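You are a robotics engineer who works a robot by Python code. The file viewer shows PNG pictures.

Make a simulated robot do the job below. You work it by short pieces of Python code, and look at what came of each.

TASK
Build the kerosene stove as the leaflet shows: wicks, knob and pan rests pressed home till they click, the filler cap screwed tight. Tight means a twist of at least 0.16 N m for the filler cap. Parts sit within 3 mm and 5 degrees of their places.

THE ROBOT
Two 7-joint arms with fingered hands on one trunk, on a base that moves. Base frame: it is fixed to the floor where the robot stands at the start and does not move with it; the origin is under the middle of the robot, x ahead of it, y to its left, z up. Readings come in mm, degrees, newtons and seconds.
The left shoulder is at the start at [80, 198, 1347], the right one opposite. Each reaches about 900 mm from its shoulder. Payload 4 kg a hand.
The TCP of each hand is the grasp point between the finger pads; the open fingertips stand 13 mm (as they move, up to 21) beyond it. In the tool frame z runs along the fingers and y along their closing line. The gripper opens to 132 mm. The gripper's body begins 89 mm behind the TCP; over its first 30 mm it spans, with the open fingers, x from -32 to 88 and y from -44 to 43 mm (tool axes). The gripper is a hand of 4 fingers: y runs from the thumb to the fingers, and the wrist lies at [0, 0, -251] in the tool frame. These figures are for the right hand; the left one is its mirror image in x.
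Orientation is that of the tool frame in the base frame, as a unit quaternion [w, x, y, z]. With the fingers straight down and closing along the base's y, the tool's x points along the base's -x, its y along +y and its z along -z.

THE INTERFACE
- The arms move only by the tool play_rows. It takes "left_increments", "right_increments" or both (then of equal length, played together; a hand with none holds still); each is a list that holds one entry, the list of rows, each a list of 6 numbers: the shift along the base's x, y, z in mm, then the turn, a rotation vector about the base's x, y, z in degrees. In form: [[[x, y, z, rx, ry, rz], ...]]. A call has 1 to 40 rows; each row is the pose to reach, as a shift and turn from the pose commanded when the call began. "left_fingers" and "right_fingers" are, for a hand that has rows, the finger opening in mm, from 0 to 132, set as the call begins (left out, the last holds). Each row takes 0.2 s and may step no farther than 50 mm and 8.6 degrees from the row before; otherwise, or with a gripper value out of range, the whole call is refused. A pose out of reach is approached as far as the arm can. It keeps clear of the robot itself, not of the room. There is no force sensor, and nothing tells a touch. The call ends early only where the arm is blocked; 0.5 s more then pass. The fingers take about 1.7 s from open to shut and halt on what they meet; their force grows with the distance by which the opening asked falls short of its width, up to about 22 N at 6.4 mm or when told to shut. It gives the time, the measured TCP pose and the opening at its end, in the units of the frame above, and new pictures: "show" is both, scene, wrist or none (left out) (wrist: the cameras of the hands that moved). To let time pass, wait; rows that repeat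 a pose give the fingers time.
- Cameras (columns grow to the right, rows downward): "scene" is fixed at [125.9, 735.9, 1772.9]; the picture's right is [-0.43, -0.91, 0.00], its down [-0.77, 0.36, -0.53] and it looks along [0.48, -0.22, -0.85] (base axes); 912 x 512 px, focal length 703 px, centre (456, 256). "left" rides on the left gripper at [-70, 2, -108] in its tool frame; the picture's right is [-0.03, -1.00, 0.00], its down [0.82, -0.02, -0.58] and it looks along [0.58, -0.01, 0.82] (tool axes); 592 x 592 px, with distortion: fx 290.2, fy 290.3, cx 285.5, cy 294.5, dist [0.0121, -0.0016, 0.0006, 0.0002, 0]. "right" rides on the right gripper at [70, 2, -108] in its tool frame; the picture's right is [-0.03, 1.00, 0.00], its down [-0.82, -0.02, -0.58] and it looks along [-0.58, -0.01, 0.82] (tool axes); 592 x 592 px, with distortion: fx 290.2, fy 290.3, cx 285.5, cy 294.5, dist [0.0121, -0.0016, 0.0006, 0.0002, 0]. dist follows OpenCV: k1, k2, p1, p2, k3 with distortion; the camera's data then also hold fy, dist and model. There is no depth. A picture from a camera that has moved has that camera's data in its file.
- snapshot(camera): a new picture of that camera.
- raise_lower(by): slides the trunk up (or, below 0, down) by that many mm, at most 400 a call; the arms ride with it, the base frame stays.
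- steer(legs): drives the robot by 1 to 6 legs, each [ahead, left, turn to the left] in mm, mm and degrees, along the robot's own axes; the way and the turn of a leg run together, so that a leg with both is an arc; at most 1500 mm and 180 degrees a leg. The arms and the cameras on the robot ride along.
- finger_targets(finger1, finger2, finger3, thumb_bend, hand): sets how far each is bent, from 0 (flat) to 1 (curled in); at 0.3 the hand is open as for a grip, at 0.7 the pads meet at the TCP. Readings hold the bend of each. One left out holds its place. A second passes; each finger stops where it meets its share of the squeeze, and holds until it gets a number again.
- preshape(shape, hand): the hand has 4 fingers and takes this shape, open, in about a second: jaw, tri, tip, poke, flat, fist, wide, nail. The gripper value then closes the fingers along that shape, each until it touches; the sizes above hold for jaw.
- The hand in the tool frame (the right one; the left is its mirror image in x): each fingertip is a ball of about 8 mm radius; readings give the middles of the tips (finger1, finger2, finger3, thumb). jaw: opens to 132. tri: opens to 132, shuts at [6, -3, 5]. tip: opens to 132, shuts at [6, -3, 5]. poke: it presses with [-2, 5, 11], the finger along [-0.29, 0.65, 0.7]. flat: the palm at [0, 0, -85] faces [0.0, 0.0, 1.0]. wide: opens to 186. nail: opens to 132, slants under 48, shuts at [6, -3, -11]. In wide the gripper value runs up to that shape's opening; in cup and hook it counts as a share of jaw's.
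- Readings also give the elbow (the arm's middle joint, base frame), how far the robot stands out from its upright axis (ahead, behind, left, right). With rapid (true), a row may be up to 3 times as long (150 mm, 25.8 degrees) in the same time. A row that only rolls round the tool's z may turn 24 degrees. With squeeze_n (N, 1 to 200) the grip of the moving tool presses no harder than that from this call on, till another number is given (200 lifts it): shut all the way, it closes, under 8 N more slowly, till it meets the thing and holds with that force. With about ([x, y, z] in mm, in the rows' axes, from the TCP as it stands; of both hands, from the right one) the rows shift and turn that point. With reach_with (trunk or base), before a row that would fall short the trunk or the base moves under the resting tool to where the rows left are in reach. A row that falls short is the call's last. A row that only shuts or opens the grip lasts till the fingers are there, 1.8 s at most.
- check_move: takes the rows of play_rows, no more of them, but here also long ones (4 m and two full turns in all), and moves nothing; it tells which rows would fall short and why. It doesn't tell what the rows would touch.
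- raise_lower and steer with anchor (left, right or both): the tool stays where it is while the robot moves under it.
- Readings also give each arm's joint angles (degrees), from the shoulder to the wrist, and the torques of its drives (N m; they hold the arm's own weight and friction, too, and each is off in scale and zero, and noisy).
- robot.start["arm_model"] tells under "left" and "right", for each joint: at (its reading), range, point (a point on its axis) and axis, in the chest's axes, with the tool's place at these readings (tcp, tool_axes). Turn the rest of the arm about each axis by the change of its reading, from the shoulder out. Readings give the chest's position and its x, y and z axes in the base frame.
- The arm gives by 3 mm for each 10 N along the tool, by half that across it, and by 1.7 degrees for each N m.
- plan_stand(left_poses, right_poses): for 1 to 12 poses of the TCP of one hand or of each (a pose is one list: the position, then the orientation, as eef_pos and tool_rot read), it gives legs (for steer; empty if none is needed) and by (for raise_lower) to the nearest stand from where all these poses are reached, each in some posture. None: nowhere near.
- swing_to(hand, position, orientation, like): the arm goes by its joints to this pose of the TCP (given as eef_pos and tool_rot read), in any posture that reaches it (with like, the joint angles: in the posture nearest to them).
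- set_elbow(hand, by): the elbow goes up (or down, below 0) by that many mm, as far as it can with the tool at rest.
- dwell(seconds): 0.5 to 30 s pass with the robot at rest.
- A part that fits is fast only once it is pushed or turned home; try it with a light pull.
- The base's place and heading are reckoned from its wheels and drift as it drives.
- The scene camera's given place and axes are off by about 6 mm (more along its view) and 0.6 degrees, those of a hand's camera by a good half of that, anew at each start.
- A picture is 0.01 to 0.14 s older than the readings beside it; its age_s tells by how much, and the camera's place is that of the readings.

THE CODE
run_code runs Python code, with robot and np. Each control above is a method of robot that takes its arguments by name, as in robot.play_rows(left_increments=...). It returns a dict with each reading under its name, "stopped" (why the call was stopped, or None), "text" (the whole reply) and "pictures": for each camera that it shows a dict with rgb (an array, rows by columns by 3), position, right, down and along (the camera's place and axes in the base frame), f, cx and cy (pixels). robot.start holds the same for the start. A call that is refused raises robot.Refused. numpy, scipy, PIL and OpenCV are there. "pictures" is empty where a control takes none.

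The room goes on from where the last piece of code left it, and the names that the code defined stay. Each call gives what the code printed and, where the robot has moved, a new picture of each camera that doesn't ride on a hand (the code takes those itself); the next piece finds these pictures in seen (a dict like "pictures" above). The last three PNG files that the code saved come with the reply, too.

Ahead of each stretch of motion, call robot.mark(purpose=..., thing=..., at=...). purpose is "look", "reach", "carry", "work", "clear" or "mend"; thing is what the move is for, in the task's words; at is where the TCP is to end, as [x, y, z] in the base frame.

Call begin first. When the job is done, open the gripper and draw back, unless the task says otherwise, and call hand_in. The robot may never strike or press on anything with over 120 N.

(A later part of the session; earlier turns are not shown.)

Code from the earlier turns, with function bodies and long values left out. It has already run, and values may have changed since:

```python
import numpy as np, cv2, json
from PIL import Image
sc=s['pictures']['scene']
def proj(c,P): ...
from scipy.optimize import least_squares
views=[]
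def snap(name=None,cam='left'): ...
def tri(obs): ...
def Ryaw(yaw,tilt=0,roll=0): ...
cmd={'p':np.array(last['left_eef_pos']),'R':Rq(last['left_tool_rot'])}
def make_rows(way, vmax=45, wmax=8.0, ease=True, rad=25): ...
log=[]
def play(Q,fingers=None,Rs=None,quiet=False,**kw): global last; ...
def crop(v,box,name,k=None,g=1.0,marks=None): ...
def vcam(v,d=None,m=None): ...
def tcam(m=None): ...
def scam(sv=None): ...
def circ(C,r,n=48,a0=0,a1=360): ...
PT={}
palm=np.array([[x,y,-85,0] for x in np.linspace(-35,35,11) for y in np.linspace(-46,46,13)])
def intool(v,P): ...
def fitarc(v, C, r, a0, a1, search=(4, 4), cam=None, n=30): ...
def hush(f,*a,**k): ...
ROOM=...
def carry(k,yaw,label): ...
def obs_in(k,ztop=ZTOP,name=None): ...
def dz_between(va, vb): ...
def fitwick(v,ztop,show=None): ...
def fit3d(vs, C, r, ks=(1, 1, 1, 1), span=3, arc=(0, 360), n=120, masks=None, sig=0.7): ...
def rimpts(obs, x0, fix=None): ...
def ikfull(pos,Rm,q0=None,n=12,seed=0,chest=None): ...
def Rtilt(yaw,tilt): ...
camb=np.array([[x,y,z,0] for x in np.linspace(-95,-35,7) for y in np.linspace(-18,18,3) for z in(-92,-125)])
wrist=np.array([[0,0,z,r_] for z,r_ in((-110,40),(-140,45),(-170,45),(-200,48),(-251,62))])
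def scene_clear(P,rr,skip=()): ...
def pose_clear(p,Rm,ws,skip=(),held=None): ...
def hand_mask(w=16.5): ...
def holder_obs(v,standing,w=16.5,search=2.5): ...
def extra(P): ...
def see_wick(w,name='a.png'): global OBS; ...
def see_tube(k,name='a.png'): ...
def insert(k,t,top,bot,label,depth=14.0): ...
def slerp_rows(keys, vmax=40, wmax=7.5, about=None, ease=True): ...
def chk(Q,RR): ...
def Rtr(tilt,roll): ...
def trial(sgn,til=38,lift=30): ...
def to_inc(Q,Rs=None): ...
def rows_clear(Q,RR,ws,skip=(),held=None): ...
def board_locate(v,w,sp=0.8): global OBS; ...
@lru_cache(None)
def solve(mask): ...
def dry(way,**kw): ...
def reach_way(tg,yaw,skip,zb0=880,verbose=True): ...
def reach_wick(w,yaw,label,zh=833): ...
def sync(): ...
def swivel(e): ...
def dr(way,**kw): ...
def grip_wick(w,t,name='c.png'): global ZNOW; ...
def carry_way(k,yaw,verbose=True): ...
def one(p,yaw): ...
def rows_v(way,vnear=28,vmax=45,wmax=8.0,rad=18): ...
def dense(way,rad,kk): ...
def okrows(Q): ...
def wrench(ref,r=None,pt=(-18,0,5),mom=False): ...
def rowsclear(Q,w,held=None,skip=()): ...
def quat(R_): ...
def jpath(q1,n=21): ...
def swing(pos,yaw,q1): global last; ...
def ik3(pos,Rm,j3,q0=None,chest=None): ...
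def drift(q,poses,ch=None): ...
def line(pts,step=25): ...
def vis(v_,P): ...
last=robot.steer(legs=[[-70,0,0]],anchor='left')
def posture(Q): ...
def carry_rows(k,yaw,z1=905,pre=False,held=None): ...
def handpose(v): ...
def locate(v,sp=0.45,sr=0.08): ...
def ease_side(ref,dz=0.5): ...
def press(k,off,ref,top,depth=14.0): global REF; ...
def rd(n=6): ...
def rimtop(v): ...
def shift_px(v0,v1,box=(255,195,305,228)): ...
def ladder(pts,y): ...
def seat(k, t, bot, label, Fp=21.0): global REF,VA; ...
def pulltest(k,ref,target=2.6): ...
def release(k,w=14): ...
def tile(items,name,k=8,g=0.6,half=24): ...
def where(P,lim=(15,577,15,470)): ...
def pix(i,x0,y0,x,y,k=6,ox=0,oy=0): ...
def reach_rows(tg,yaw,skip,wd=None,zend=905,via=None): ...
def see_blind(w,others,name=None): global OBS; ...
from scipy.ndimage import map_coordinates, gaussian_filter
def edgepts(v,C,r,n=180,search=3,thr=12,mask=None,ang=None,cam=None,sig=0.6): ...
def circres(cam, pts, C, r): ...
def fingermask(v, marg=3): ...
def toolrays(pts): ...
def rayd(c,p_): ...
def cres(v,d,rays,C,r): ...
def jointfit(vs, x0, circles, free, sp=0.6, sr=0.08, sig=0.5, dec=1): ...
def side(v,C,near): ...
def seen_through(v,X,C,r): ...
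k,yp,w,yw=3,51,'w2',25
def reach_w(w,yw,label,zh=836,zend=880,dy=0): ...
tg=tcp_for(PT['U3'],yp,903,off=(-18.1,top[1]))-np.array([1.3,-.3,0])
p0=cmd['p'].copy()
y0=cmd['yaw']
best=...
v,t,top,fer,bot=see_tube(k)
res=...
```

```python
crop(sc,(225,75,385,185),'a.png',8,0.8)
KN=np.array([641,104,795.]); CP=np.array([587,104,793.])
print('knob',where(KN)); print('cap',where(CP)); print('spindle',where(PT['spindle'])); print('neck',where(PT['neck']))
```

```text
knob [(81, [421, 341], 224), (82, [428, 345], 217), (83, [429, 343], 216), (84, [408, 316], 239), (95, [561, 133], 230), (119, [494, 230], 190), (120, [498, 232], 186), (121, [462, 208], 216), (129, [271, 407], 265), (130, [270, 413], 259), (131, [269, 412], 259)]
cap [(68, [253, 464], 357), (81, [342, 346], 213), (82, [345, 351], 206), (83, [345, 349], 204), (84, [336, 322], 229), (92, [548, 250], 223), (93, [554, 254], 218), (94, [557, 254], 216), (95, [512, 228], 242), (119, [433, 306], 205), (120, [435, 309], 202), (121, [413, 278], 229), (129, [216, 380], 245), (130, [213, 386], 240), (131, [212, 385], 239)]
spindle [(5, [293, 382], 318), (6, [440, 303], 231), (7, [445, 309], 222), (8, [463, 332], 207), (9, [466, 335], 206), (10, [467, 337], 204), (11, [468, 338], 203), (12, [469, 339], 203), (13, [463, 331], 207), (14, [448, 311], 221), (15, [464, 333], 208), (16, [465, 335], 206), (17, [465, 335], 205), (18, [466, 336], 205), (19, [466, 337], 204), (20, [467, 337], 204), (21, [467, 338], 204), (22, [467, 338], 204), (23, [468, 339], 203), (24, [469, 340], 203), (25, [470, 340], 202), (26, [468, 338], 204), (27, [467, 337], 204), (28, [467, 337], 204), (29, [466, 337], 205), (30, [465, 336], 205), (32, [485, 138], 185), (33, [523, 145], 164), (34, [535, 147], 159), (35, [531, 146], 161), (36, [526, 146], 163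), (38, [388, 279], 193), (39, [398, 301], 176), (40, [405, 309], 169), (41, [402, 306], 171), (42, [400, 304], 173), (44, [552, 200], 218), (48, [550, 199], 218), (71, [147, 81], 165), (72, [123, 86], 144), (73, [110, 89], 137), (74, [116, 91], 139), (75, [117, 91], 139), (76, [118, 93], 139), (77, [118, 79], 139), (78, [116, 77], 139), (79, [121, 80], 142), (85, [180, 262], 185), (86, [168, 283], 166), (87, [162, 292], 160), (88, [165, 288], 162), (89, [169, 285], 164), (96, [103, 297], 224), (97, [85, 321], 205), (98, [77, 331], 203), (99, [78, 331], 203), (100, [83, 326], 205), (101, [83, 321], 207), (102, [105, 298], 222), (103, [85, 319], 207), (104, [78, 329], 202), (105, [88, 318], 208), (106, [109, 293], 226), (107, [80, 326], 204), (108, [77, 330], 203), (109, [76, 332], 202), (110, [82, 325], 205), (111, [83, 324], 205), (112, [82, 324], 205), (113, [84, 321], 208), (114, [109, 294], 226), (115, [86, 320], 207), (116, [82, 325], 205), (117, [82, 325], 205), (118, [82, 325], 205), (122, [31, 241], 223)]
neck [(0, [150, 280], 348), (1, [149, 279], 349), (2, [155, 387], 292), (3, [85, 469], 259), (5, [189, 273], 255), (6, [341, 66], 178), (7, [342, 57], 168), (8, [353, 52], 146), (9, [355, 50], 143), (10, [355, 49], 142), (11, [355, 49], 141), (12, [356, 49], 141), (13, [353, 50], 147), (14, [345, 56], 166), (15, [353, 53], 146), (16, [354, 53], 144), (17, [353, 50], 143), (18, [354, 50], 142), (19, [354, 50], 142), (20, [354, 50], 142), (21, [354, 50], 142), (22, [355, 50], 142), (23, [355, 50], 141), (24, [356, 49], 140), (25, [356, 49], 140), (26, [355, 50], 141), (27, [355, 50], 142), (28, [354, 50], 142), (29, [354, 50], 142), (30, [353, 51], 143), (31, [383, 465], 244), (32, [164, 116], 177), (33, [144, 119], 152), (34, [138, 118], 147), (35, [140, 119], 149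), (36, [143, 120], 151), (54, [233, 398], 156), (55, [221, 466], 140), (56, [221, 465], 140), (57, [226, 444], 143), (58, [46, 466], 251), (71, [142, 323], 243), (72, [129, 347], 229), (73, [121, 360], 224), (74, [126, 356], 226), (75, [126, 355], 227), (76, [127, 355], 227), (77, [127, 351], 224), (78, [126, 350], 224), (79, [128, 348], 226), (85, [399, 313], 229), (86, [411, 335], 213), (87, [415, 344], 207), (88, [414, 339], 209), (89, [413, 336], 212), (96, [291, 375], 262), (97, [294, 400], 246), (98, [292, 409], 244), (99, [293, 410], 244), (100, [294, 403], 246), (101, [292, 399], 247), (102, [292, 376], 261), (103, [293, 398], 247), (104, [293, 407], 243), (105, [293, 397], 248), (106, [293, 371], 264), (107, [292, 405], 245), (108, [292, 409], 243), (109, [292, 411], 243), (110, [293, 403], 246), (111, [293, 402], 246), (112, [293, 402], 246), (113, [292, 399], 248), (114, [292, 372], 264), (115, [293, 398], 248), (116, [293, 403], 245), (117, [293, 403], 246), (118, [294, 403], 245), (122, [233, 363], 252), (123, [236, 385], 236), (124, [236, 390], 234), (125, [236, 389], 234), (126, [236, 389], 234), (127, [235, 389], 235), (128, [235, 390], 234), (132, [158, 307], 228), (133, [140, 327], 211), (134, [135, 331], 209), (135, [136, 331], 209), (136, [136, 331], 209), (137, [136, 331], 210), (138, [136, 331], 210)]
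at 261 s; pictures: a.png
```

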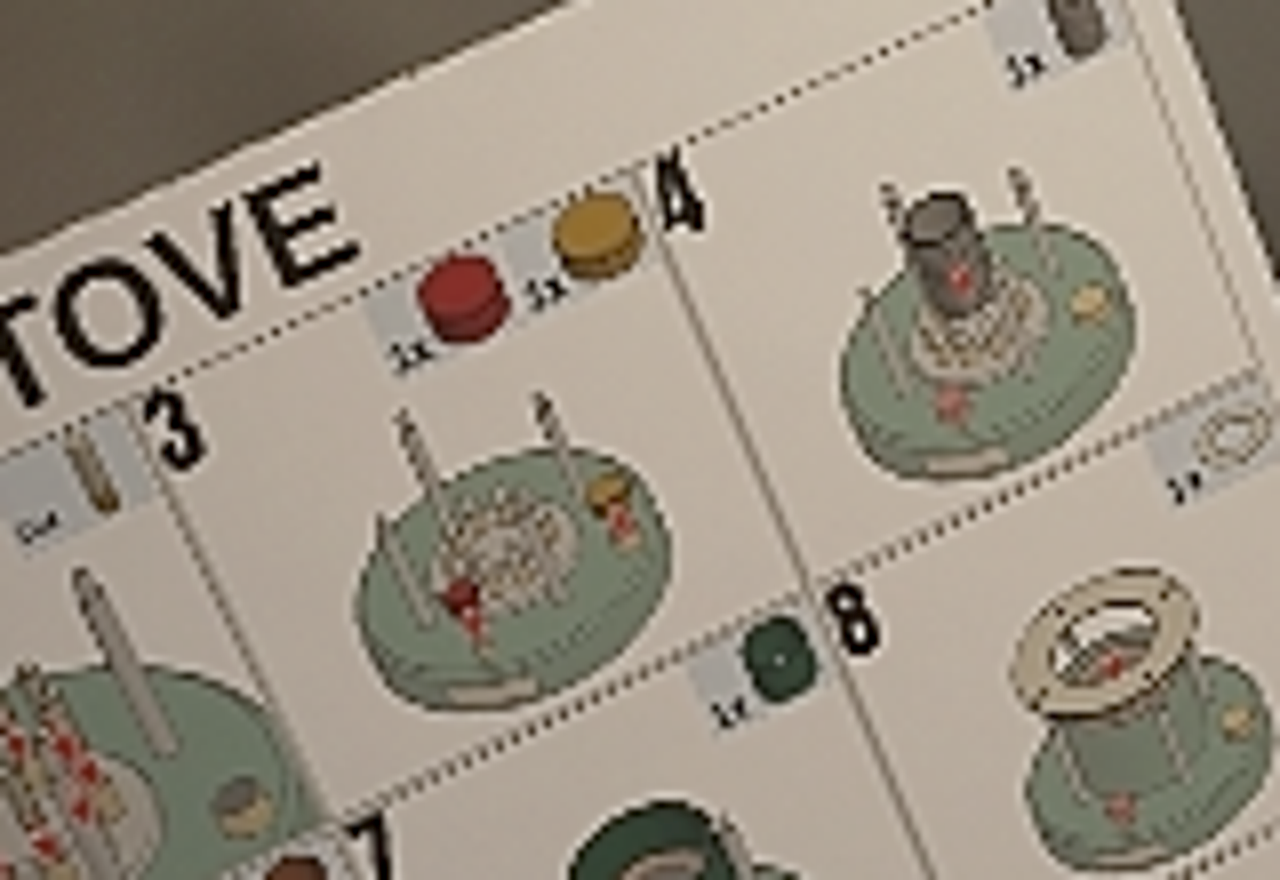

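```python
def tile(items,name,k=8,g=0.6,half=24,n=None):
    ims=[]
    for vv,P,mk in items:
        c=proj(vcam(vv),P)[0]; x0,y0=int(c[0])-half,int(c[1])-half
        crop(vv,(x0,y0,x0+2*half,y0+2*half),'/tmp/t.bmp',k,g,[m if isinstance(m,tuple) and 0 else proj(vcam(vv),m) for m in mk]); im=Image.open('/tmp/t.bmp').copy()
        a=np.array(im); cv2.putText(a,'%s (%d,%d)'%(vv.get('id','s'),x0,y0),(4,16),0,.5,(255,255,0),1); ims.append(a)
    n=n or (3 if len(ims)>4 else 2)
    while len(ims)%n: ims.append(np.zeros_like(ims[0]))
    Image.fromarray(np.vstack([np.hstack(ims[i:i+n]) for i in range(0,len(ims),n)])).save(name)
tile([(views[119],KN,[]),(views[121],KN,[]),(views[80],KN,[]),(views[92],CP,[]),(views[95],CP,[]),(views[129],CP,[])],'a.png',half=54,k=4)
sp=PT['spindle']-[0,0,10]
tile([(views[i],sp,[]) for i in (72,71,33,32,44,122)],'b.png',half=54,k=4)
nk=PT['neck']-[0,0,5]
tile([(views[i],nk,[]) for i in (8,33,32,54,0,132)],'c.png',half=54,k=4)
```

```text
at 261 s; pictures: a.png, b.png, c.png
```

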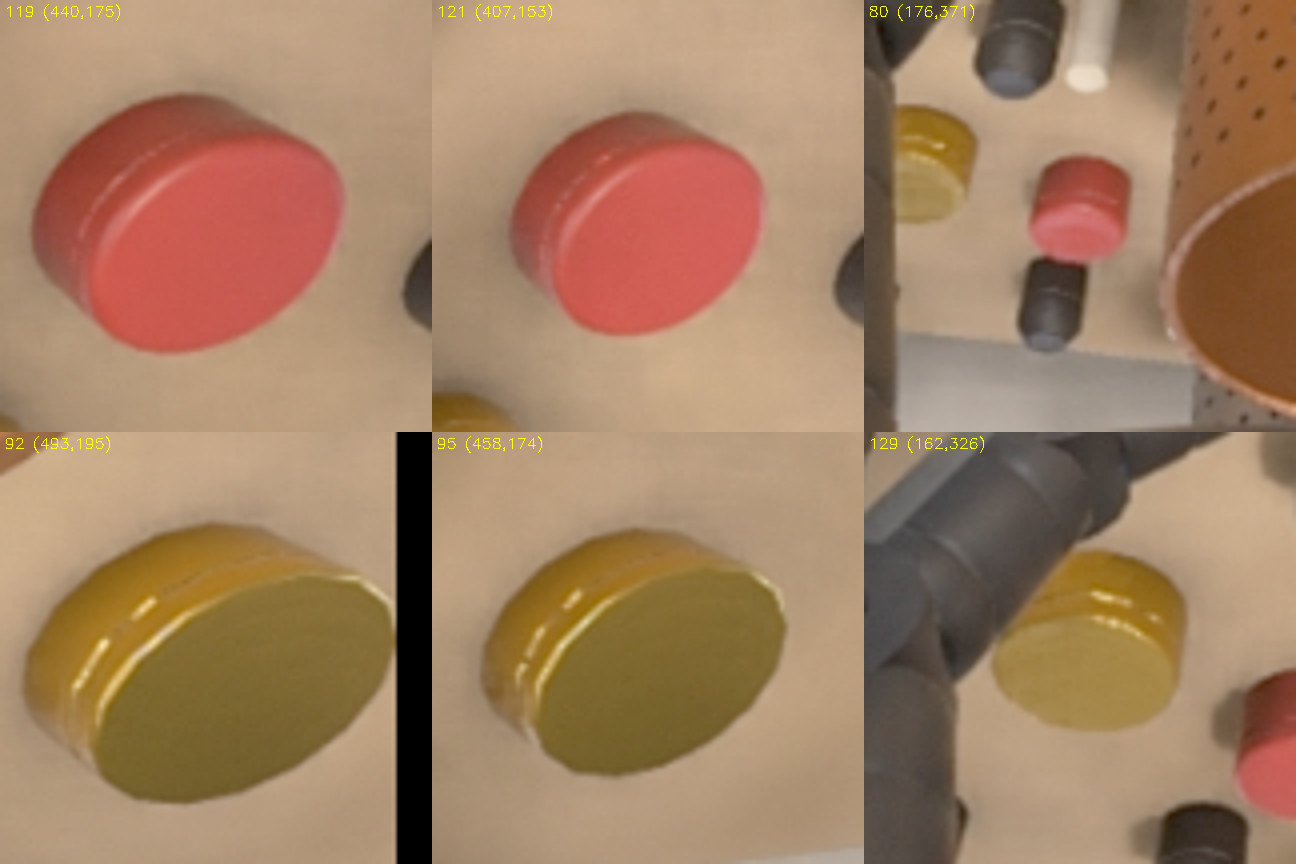

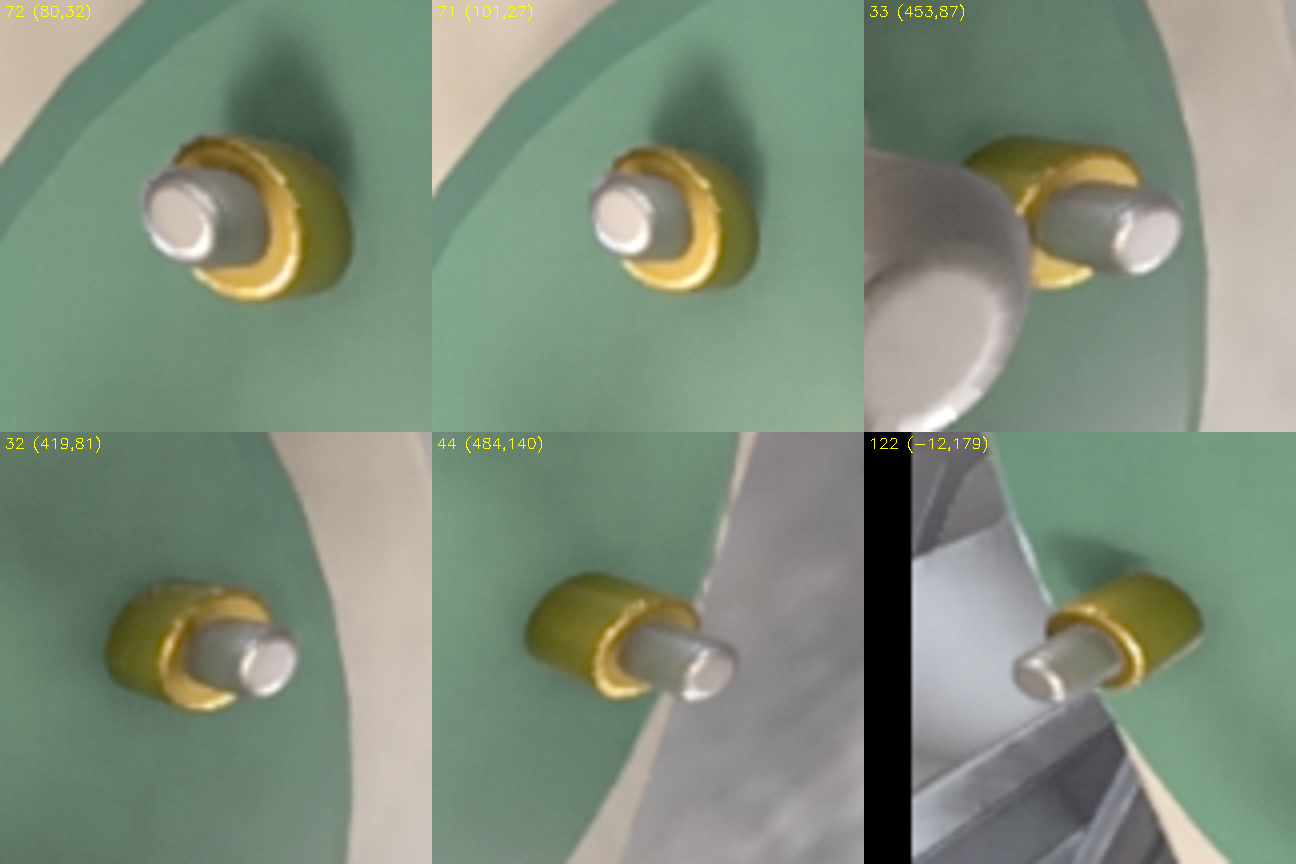

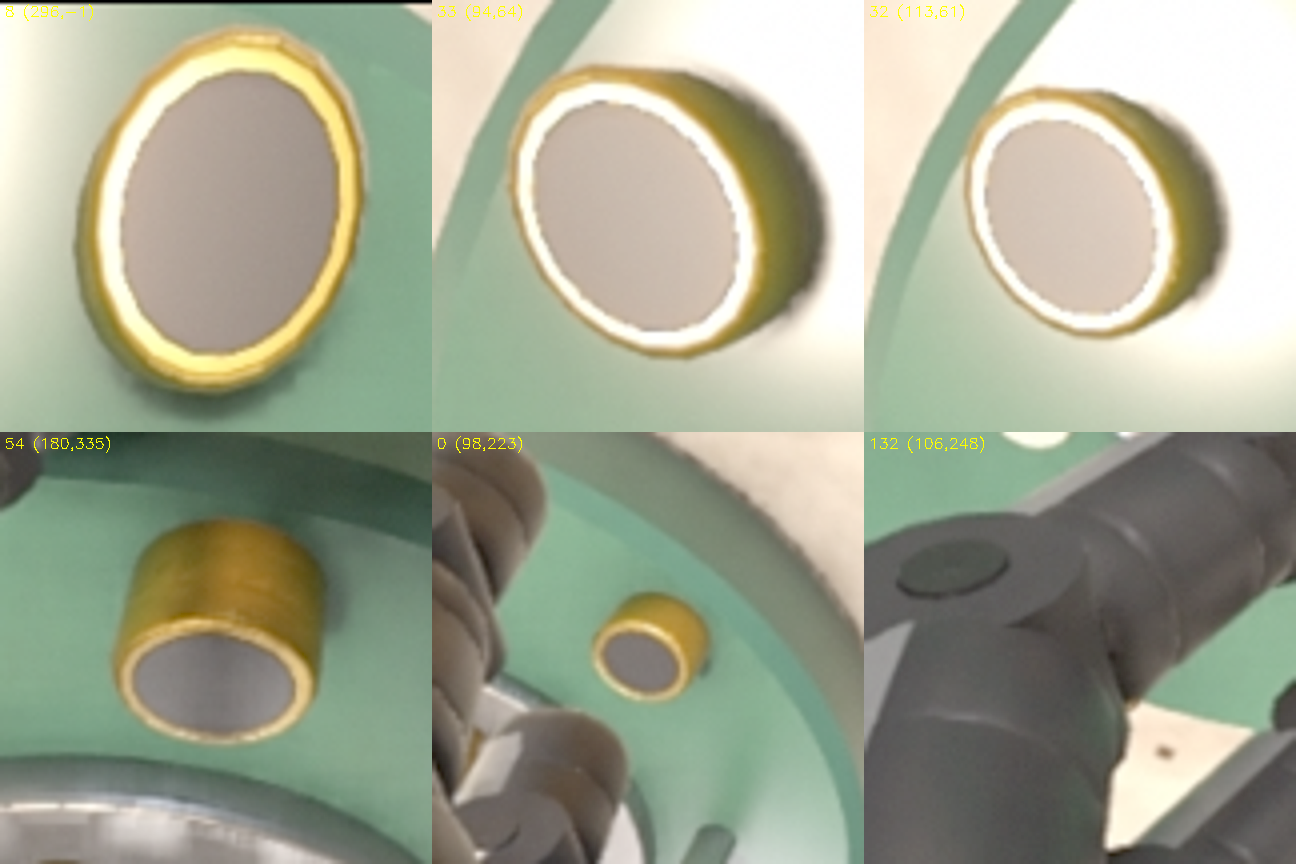

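```python
def hull_of(cam,x,ch=0.):
    # x: cx,cy,r,z0,z1 ; ch: chamfer of the top edge
    X=np.vstack([circ([x[0],x[1],x[3]],x[2],72),circ([x[0],x[1],x[4]-ch],x[2],72),circ([x[0],x[1],x[4]],x[2]-ch,72)]); P=proj(cam,X)
    from scipy.spatial import ConvexHull
    return P[ConvexHull(P).vertices]
def hull_dist(H,pts):
    A=H; B=np.roll(H,-1,0); T=B-A; L=np.linalg.norm(T,axis=1); ok=L>1e-6; N=np.c_[T[ok,1],-T[ok,0]]/L[ok,None]
    return ((pts[:,None,:]-A[ok][None])*N[None]).sum(-1).max(1)
def hull_edges(v,H,search=2.5,thr=10,step=2.,mask=None):
    if 'sm' not in v: v['sm']=[gaussian_filter(v['rgb'][...,c].astype(float),.6) for c in range(3)]
    Hc=np.vstack([H,H[:1]]); S=np.r_[0,np.cumsum(np.linalg.norm(np.diff(Hc,axis=0),axis=1))]; s_=np.arange(0,S[-1],step); at=lambda u:np.c_[np.interp(u%S[-1],S,Hc[:,0]),np.interp(u%S[-1],S,Hc[:,1])]
    P=at(s_); T=at(s_+1.5)-at(s_-1.5); N=np.c_[T[:,1],-T[:,0]]; N/=np.linalg.norm(N,axis=1)[:,None]; s=np.arange(-search-1,search+1.01,.25); out=[]; h,w_=v['rgb'].shape[:2]
    for p_,n_ in zip(P,N):
        if not(4<p_[0]<w_-5 and 4<p_[1]<h-5) or (mask is not None and mask[int(p_[1]),int(p_[0])]): continue
        q=p_+s[:,None]*n_; I=np.array([map_coordinates(c,[q[:,1],q[:,0]],order=1) for c in v['sm']]); g=np.linalg.norm(I[:,4:]-I[:,:-4],axis=0); ss=s[2:-2]; j=g[1:-1].argmax()+1
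        if g[j]<thr or j<=1 or j>=len(g)-2: continue
        lo,hi=max(j-3,0),min(j+4,len(g)); wv=np.clip(g[lo:hi]-.6*g[j],0,None); out.append(p_+n_*(wv@ss[lo:hi])/wv.sum())
    return np.array(out).reshape(-1,2)
def fitcyl(vs,x0,free,ch=0.,searches=(6,3,2),cams=None,usemask=True,sv=0.):
    x=np.array(x0,float); free=np.array(free,bool); cams=cams or [vcam(v_) for v_ in vs]; ms=[fingermask(v_,1) if usemask and 'tips' in v_ else None for v_ in vs]
    for se in searches:
        E=[hull_edges(v_,hull_of(c,x,ch),se,mask=m) for v_,c,m in zip(vs,cams,ms)]
        def f(y,det=False):
            z=x.copy(); z[free]=y; R_=[hull_dist(hull_of(c,z,ch),e) for c,e in zip(cams,E) if len(e)]
            return R_ if det else np.concatenate(R_)
        r_=least_squares(f,x[free],loss='soft_l1',f_scale=.4); x[free]=r_.x
    print(x,'n',[len(e) for e in E],'med',[round(float(np.median(np.abs(e))),2) for e in f(r_.x,True)]); return x
for i in (119,120): views[i]['d']=np.zeros(6); hush(locate,views[i])
for i in (92,93,94): views[i]['d']=np.zeros(6); hush(locate,views[i])
views[91]['d']=np.zeros(6)
KNOB=fitcyl([views[i] for i in (119,120,121,80,129)],[642,106,14,786.4,801],[1,1,1,0,1],ch=.6)
CAP=fitcyl([views[i] for i in (92,93,95,129,130,91,90)],[587,104,17.5,786.4,799],[1,1,1,0,1],ch=.5)
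def cylmk(x): return [circ([x[0],x[1],x[3]],x[2]),circ([x[0],x[1],x[4]],x[2])]
tile([(views[i],KN,cylmk(KNOB)) for i in (119,121,80)]+[(views[i],CP,cylmk(CAP)) for i in (92,95,129)],'a.png',half=54,k=4)
```

```text
[639.12 106.57  14.89 786.4  803.16] n [111, 114, 91, 44, 52] med [0.17, 0.26, 0.42, 0.45, 0.65]
[586.1  108.86  17.64 786.4  803.28] n [107, 107, 104, 40, 40, 66, 63] med [0.36, 0.44, 1.07, 0.68, 0.33, 1.04, 0.87]
at 261 s; pictures: a.png
```

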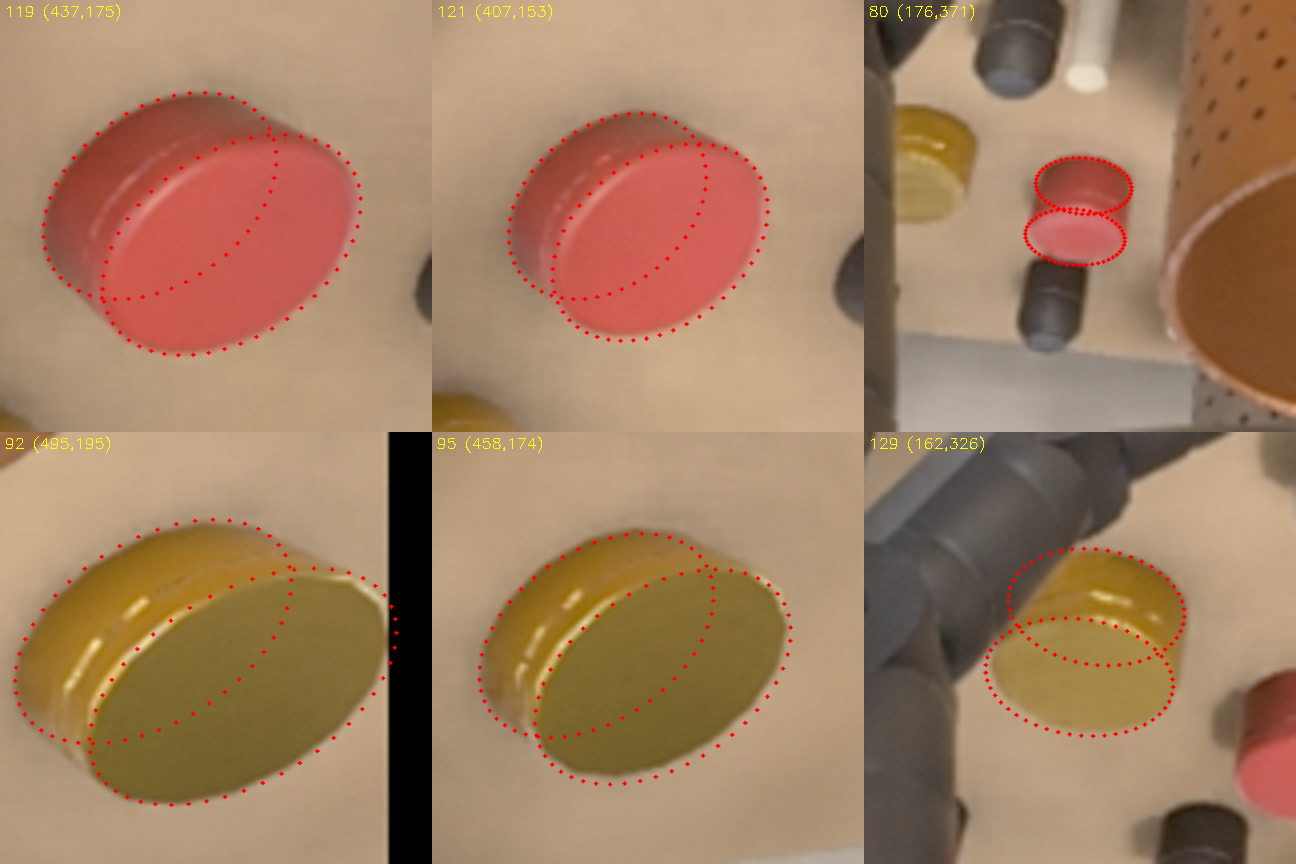

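```python
ids=(72,71,33,32,44,122); org={72:(80,32),71:(101,27),33:(453,87),32:(419,81),44:(484,140),122:(-12,179)}
tp={72:(178,220,0,0),71:(621,218,432,0),33:(1150,238,864,0),32:(268,665,0,432),44:(712,676,432,432),122:(1039,683,864,432)}
S_,e=tri([pix(i,*org[i],tp[i][0],tp[i][1],4,tp[i][2],tp[i][3]) for i in ids])[:2]; print(S_,e)
vsS=[views[i] for i in (72,71,32,44)]
top_,_=fit3d(vsS,S_,2.7,span=.7); print('pin top',top_)
bt,_=fit3d(vsS,[top_[0],top_[1],844],7.3,ks=(0,0,1,1),span=1.5); print('boss top',bt)
bb,_=fit3d(vsS+[views[122]],[top_[0],top_[1],829],7.3,ks=(0,0,1,1),span=1); print('boss base',bb)
pb,_=fit3d(vsS,[top_[0],top_[1],bt[2]],4,ks=(0,0,0,1),span=.5); print('pin base',pb)
NECK=fitcyl([views[i] for i in (54,33,32,0,8)],[613.6,551,13.5,829,843.5],[1,1,1,1,1],ch=.5,searches=(3,2))
mk=[circ(top_[:3],top_[3]),circ(bt[:3],bt[3]),circ(bb[:3],bb[3]),circ(pb[:3],pb[3]),circ(top_[:3]-[0,0,1.5],pb[3])]
tile([(views[i],sp,mk) for i in ids],'b.png',half=36,k=6)
tile([(views[i],nk,cylmk(NECK)) for i in (8,33,32,54)],'c.png',half=54,k=5)
```

```text
[487.84 642.65 856.91] [0.2, 0.18, 0.18, 0.11, 0.37, 0.47]
pin top [488.24 642.76 857.19   2.83]
boss top [488.24 642.76 845.8    6.5 ]
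boss base [488.24 642.76 830.67   6.98]
pin base [488.24 642.76 845.8    3.64]
[612.83 550.96  13.08 828.1  841.67] n [82, 65, 69, 39, 117] med [0.54, 0.33, 0.64, 0.18, 0.49]
at 261 s; pictures: b.png, c.png
```

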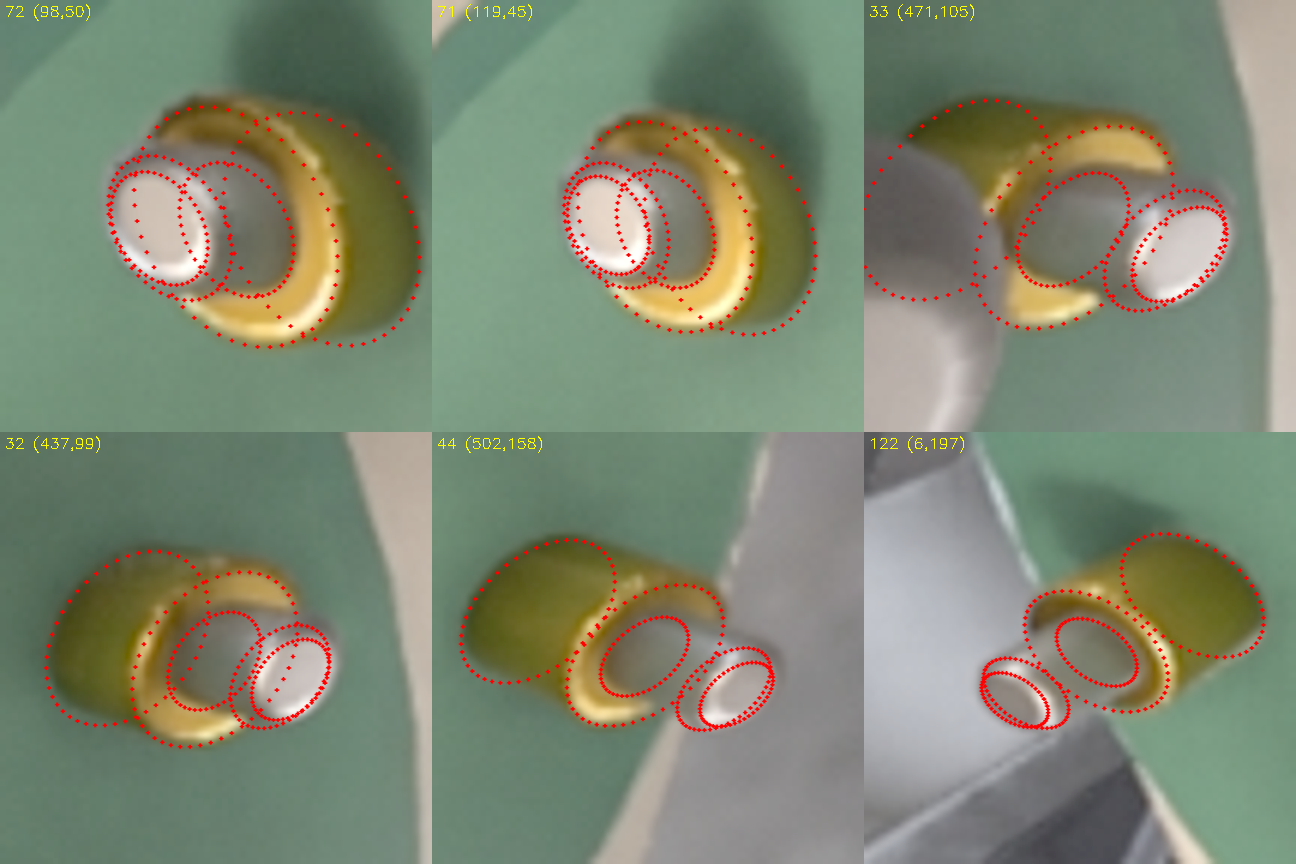

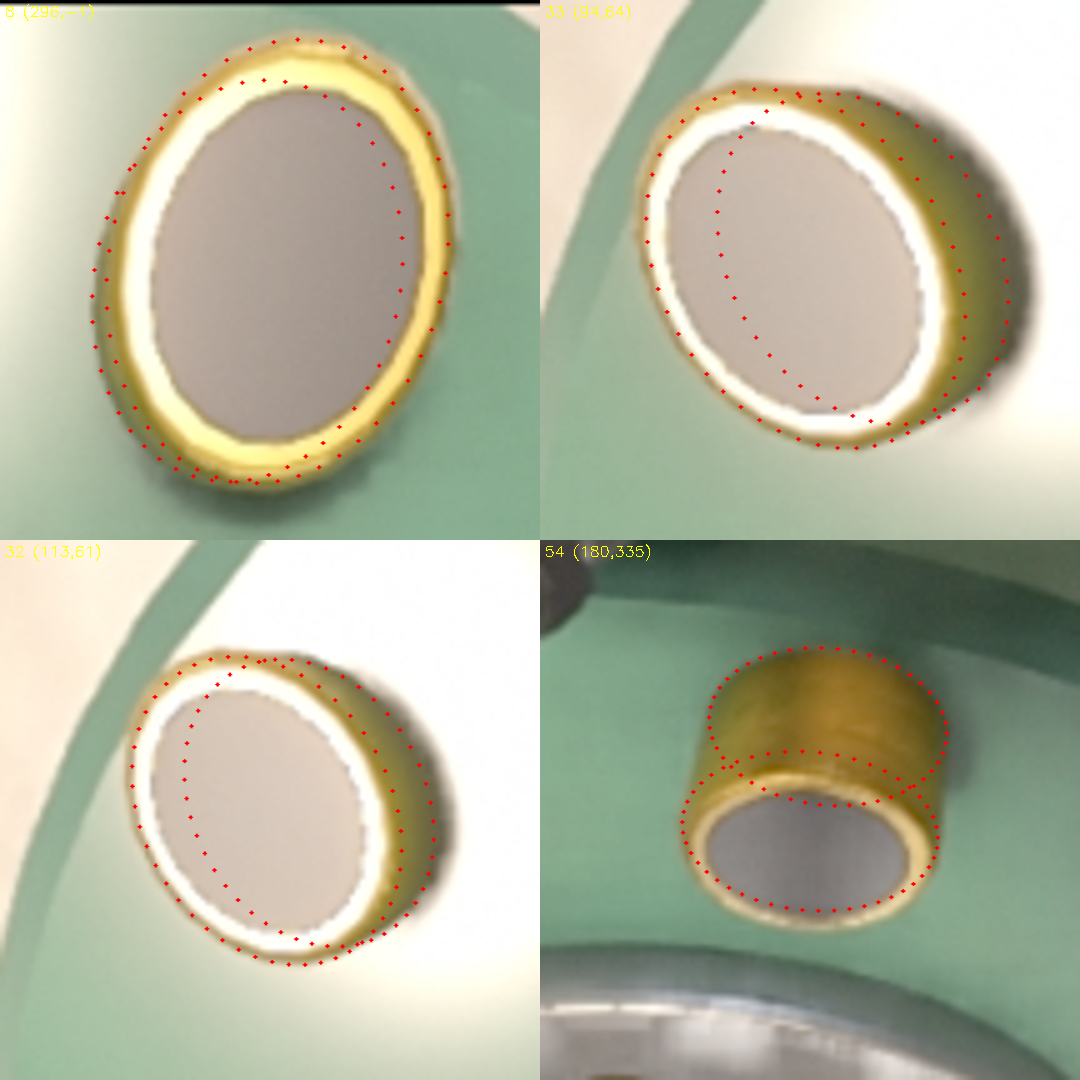

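```python
PT['spindle']=np.array([488.1,642.7,857.1])
for nm,P in (('r2',[646,52,800]),('r3',[588,17,800]),('grey',[716,102,830])): print(nm,where(np.array(P,float),lim=(5,587,5,470)))
R2=fitcyl([views[i] for i in (119,121,80)],[645,55,10.5,786.4,810.4],[1,1,0,0,0],ch=3.8,searches=(8,4,2))
R3=fitcyl([views[i] for i in (119,120,121,81,82)],[588,19,10.5,786.4,810.4],[1,1,0,0,0],ch=3.8,searches=(8,4,2))
GREY=fitcyl([views[i] for i in (81,82,84,121,129)]+[sc],[716,102,29,786.4,870],[1,1,1,0,1],searches=(8,5,3,2),cams=[vcam(views[i]) for i in (81,82,84,121,129)]+[scam()])
tile([(views[119],np.r_[R2[:2],800],cylmk(R2)),(views[80],np.r_[R2[:2],800],cylmk(R2)),(views[119],np.r_[R3[:2],800],cylmk(R3)),(views[81],np.r_[R3[:2],800],cylmk(R3))],'a.png',half=40,k=6)
tile([(views[i],np.r_[GREY[:2],830],cylmk(GREY)) for i in (81,84,121,129)]+[(sc,np.r_[GREY[:2],830],cylmk(GREY))],'b.png',half=100,k=2)
```

```text
r2 [(81, [422, 393], 260), (82, [428, 399], 255), (83, [428, 398], 253), (84, [410, 367], 272), (119, [586, 251], 225), (121, [544, 227], 245), (129, [243, 440], 303), (130, [241, 447], 297), (131, [241, 446], 297)]
r3 [(81, [347, 423], 278), (82, [350, 430], 272), (83, [350, 429], 270), (84, [342, 398], 289), (119, [552, 341], 263), (120, [558, 346], 260), (121, [521, 311], 281), (129, [169, 436], 312), (130, [165, 443], 308), (131, [164, 442], 307)]
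grey [(81, [581, 374], 242), (84, [548, 341], 253)]
[645.74  55.03  10.5  786.4  810.4 ] n [59, 81, 37] med [0.59, 0.31, 0.42]
[588.31  20.84  10.5  786.4  810.4 ] n [75, 78, 62, 22, 20] med [0.32, 0.4, 0.43, 0.58, 0.32]
[712.86 102.69  28.92 786.4  871.77] n [80, 85, 85, 36, 14, 50] med [0.57, 0.41, 0.48, 1.25, 0.82, 1.25]
at 261 s; pictures: a.png, b.png
```

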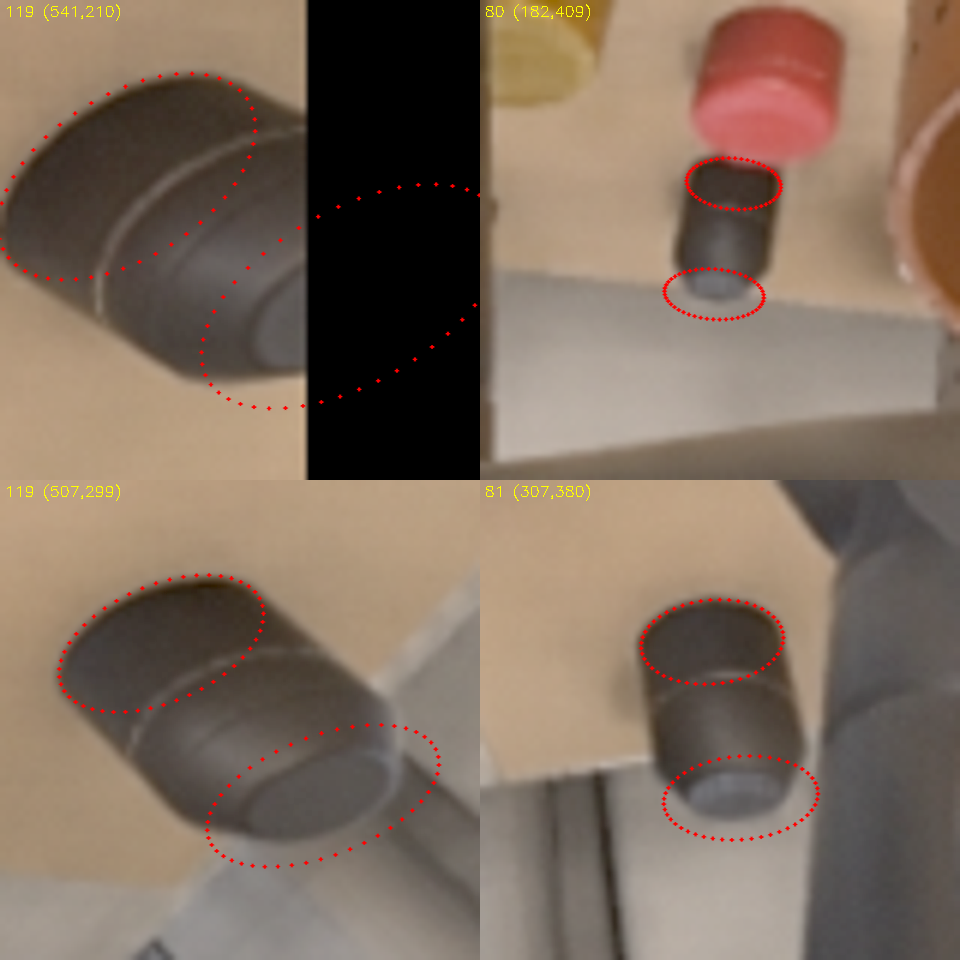

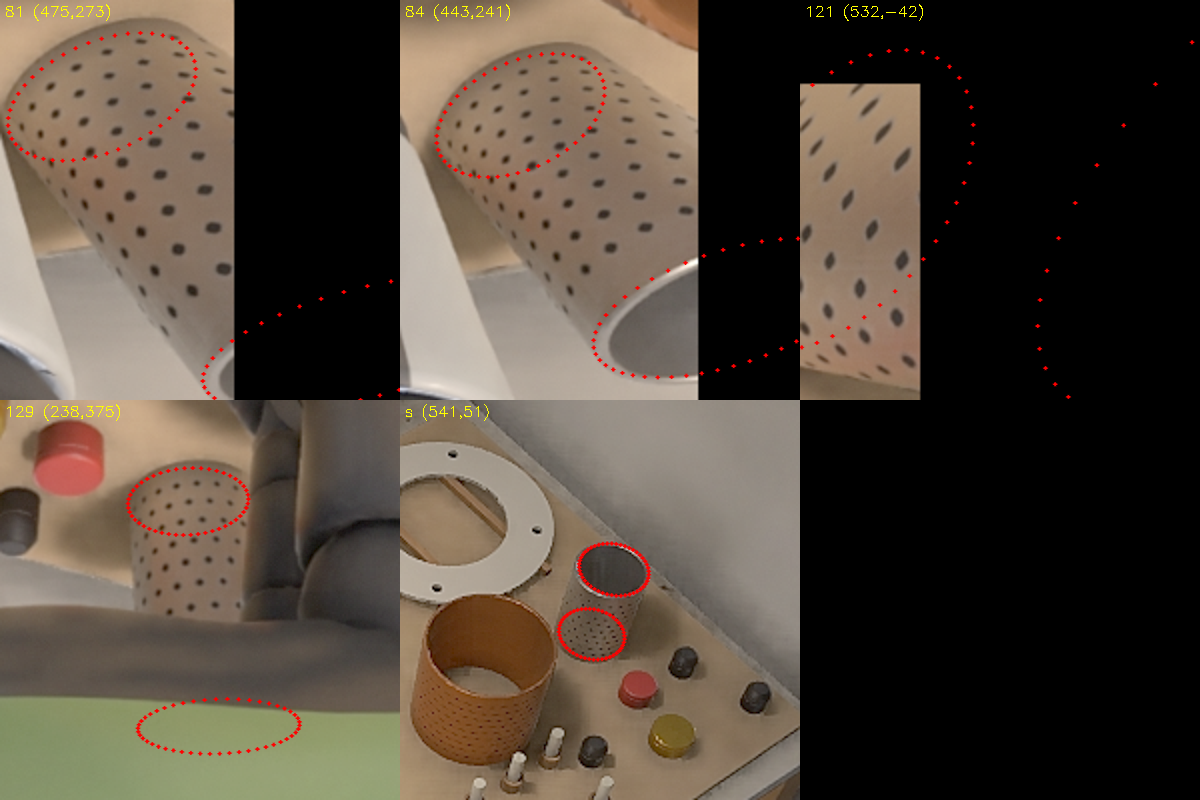

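```python
PT['rest2']=np.r_[R2[:2],810.4]; PT['rest3']=np.r_[R3[:2],810.4]
ROOM.update(gray=(np.array([712,105,0.]),32,873),orange=(np.array([682.3,244,0.]),54.5,883),rest2=(PT['rest2'],10.5,810.5),rest3=(PT['rest3'],10.5,810.5),knob=(np.r_[KNOB[:2],0],15,803.2),cap=(np.r_[CAP[:2],0],17.6,803.3))
print(palm.min(0),palm.max(0),camb.min(0),camb.max(0),wrist.min(0),wrist.max(0))
for yy in range(-40,111,10): print(yy,pose_clear(np.r_[CAP[:2],803],Ryaw(yy),[36,14],skip=['cap','board'])[:3])
print([(yy,pose_clear(np.r_[PT['neck'][:2],848],Ryaw(yy),[36,14],skip=['neck','tank'])[0]) for yy in range(-40,215,10)])
```

```text
[-35. -46. -85.   0.] [ 35.  46. -85.   0.] [ -95.  -18. -125.    0.] [-35.  18. -92.   0.] [   0    0 -251   40] [   0    0 -110   62]
-40 [(0.7, 'knob'), (9.8, 'rest1'), (11.7, 'table')]
-30 [(5.8, 'knob'), (10.5, 'rest1'), (11.7, 'table')]
-20 [(9.3, 'knob'), (11.7, 'table'), (14.1, 'rest1')]
-10 [(11.7, 'table'), (12.5, 'knob'), (16.8, 'rest1')]
0 [(11.7, 'table'), (12.1, 'rest1'), (14.3, 'knob')]
10 [(9.8, 'rest1'), (11.0, 'knob'), (11.7, 'table')]
20 [(7.6, 'knob'), (10.6, 'rest1'), (11.7, 'table')]
30 [(3.4, 'knob'), (11.7, 'table'), (14.3, 'rest1')]
40 [(-1.6, 'knob'), (11.7, 'table'), (20.0, 'rest1')]
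50 [(-4.9, 'knob'), (11.7, 'table'), (24.2, 'rest2')]
60 [(-5.5, 'knob'), (11.7, 'table'), (20.0, 'rest2')]
70 [(-3.9, 'knob'), (11.7, 'table'), (17.9, 'rest2')]
80 [(-0.1, 'knob'), (11.7, 'table'), (18.6, 'rest2')]
90 [(2.3, 'knob'), (11.7, 'table'), (21.8, 'rest2')]
100 [(-2.2, 'knob'), (11.7, 'table'), (26.9, 'rest2')]
110 [(-5.0, 'knob'), (11.7, 'table'), (23.4, 'rest1')]
[(-40, (0.2, 'P2')), (-30, (0.0, 'P2')), (-20, (0.0, 'P2')), (-10, (4.2, 'P2')), (0, (9.5, 'U7')), (10, (11.5, 'U8')), (20, (9.3, 'U8')), (30, (10.8, 'U8')), (40, (9.3, 'U7')), (50, (10.5, 'U7')), (60, (15.0, 'U7')), (70, (14.3, 'P2')), (80, (12.1, 'P2')), (90, (13.6, 'P2')), (100, (14.3, 'P3')), (110, (12.9, 'P3')), (120, (12.4, 'P3')), (130, (15.5, 'P3')), (140, (13.6, 'U8')), (150, (9.8, 'U8')), (160, (9.7, 'U8')), (170, (10.0, 'U7')), (180, (9.5, 'U7')), (190, (11.5, 'U8')), (200, (9.3, 'U8')), (210, (0.7, 'P3'))]
at 261 s; pictures: none, as the robot has not moved
```

```python
p0=cmd['p'].copy(); y0=cmd['yaw']; yw=8
Q1=ladder([p0+[0,0,6],p0+[0,0,18],p0+[0,0,40],p0+[1,-1,64],p0+[6,-10,84],p0+[12,-30,92]],y0); print(rowsclear(Q1,15,skip=['U%d'%j for j in range(10)]))
robot.mark(purpose='clear',thing='the seated wicks',at=list(map(float,Q1[-1][:3])))
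play(Q1,quiet=True); assert not last['stopped']
tg=np.r_[CAP[:2]-[1.3,0],832]
way=[(np.array([606,600,970.]),y0-5),(np.array([590,450,935.]),y0-18),(np.array([570,250,905.]),yw+6),(np.r_[tg[:2],862],yw),(tg,yw)]
Q=make_rows(way,rad=22); print(len(Q),rowsclear(Q,[15,36]),okrows(Q),posture(Q))
```

```text
[(4.7, 'P1'), (11.2, 'P0'), (33.1, 'tank'), (34.4, 'P2')]
16 [(12.5, 'P2'), (16.2, 'cap'), (16.7, 'P3'), (23.7, 'knob')] ok zone j1-3 [ 36. -16.  28.] | j4 min 70 j6 max 161 j7 24..84 | end [ -1.   4.   4.  94. 135. 127.  84.]
at 262 s; pictures: scene
```

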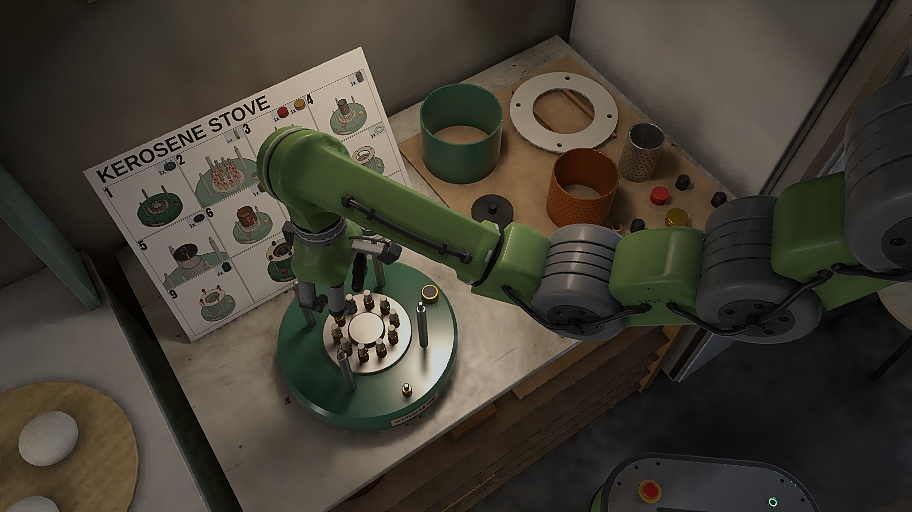

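```python
v_st=snap('b.png')
way=[(np.array([606,600,966.]),y0-5),(np.array([592,450,922.]),y0-18),(np.array([575,250,890.]),yw+6),(np.r_[tg[:2],858],yw),(tg,yw)]
Q=make_rows(way,rad=22); pc=rowsclear(Q,[15,36]); print(len(Q),pc,okrows(Q),posture(Q)); assert pc[0][0]>7
robot.mark(purpose='reach',thing='filler cap',at=[float(CAP[0]),float(CAP[1]),803.])
play(np.vstack([Q,Q[-1]]),fingers=36); assert not last['stopped']
v=snap(); crop(v,(0,0,592,592),'a.png',2,0.7,[proj(vcam(v),m) for m in cylmk(CAP)+cylmk(KNOB)])
```

```text
16 [(9.5, 'P2'), (15.0, 'P3'), (16.2, 'cap'), (18.8, 'orange')] ok zone j1-3 [ 36. -14.  25.] | j4 min 70 j6 max 158 j7 26..84 | end [ -1.   3.   6.  93. 135. 127.  84.]
t 266.6 stop None tcp [585.1, 108.4, 832.4] err [ 0.3  -0.46  0.4 ] yaw 8.1 zax [-0.02  0.23] w 35.1 bend [0.59, 0.59, 0.59, 0.59]
   tips [[-17.7, 26.1, 6.2], [17.9, 26.2, 5.5], [18.7, -26.5, 5.0], [-17.7, -26.5, 6.3]] j [-0.8, 2.0, 7.3, 91.6, 135.5, 125.9, 85.1] tq [1.36, 11.07, 11.99, 7.05, -0.2, 0.12, 0.09] chest z 1388.0
at 267 s; pictures: scene, b.png, a.png
```

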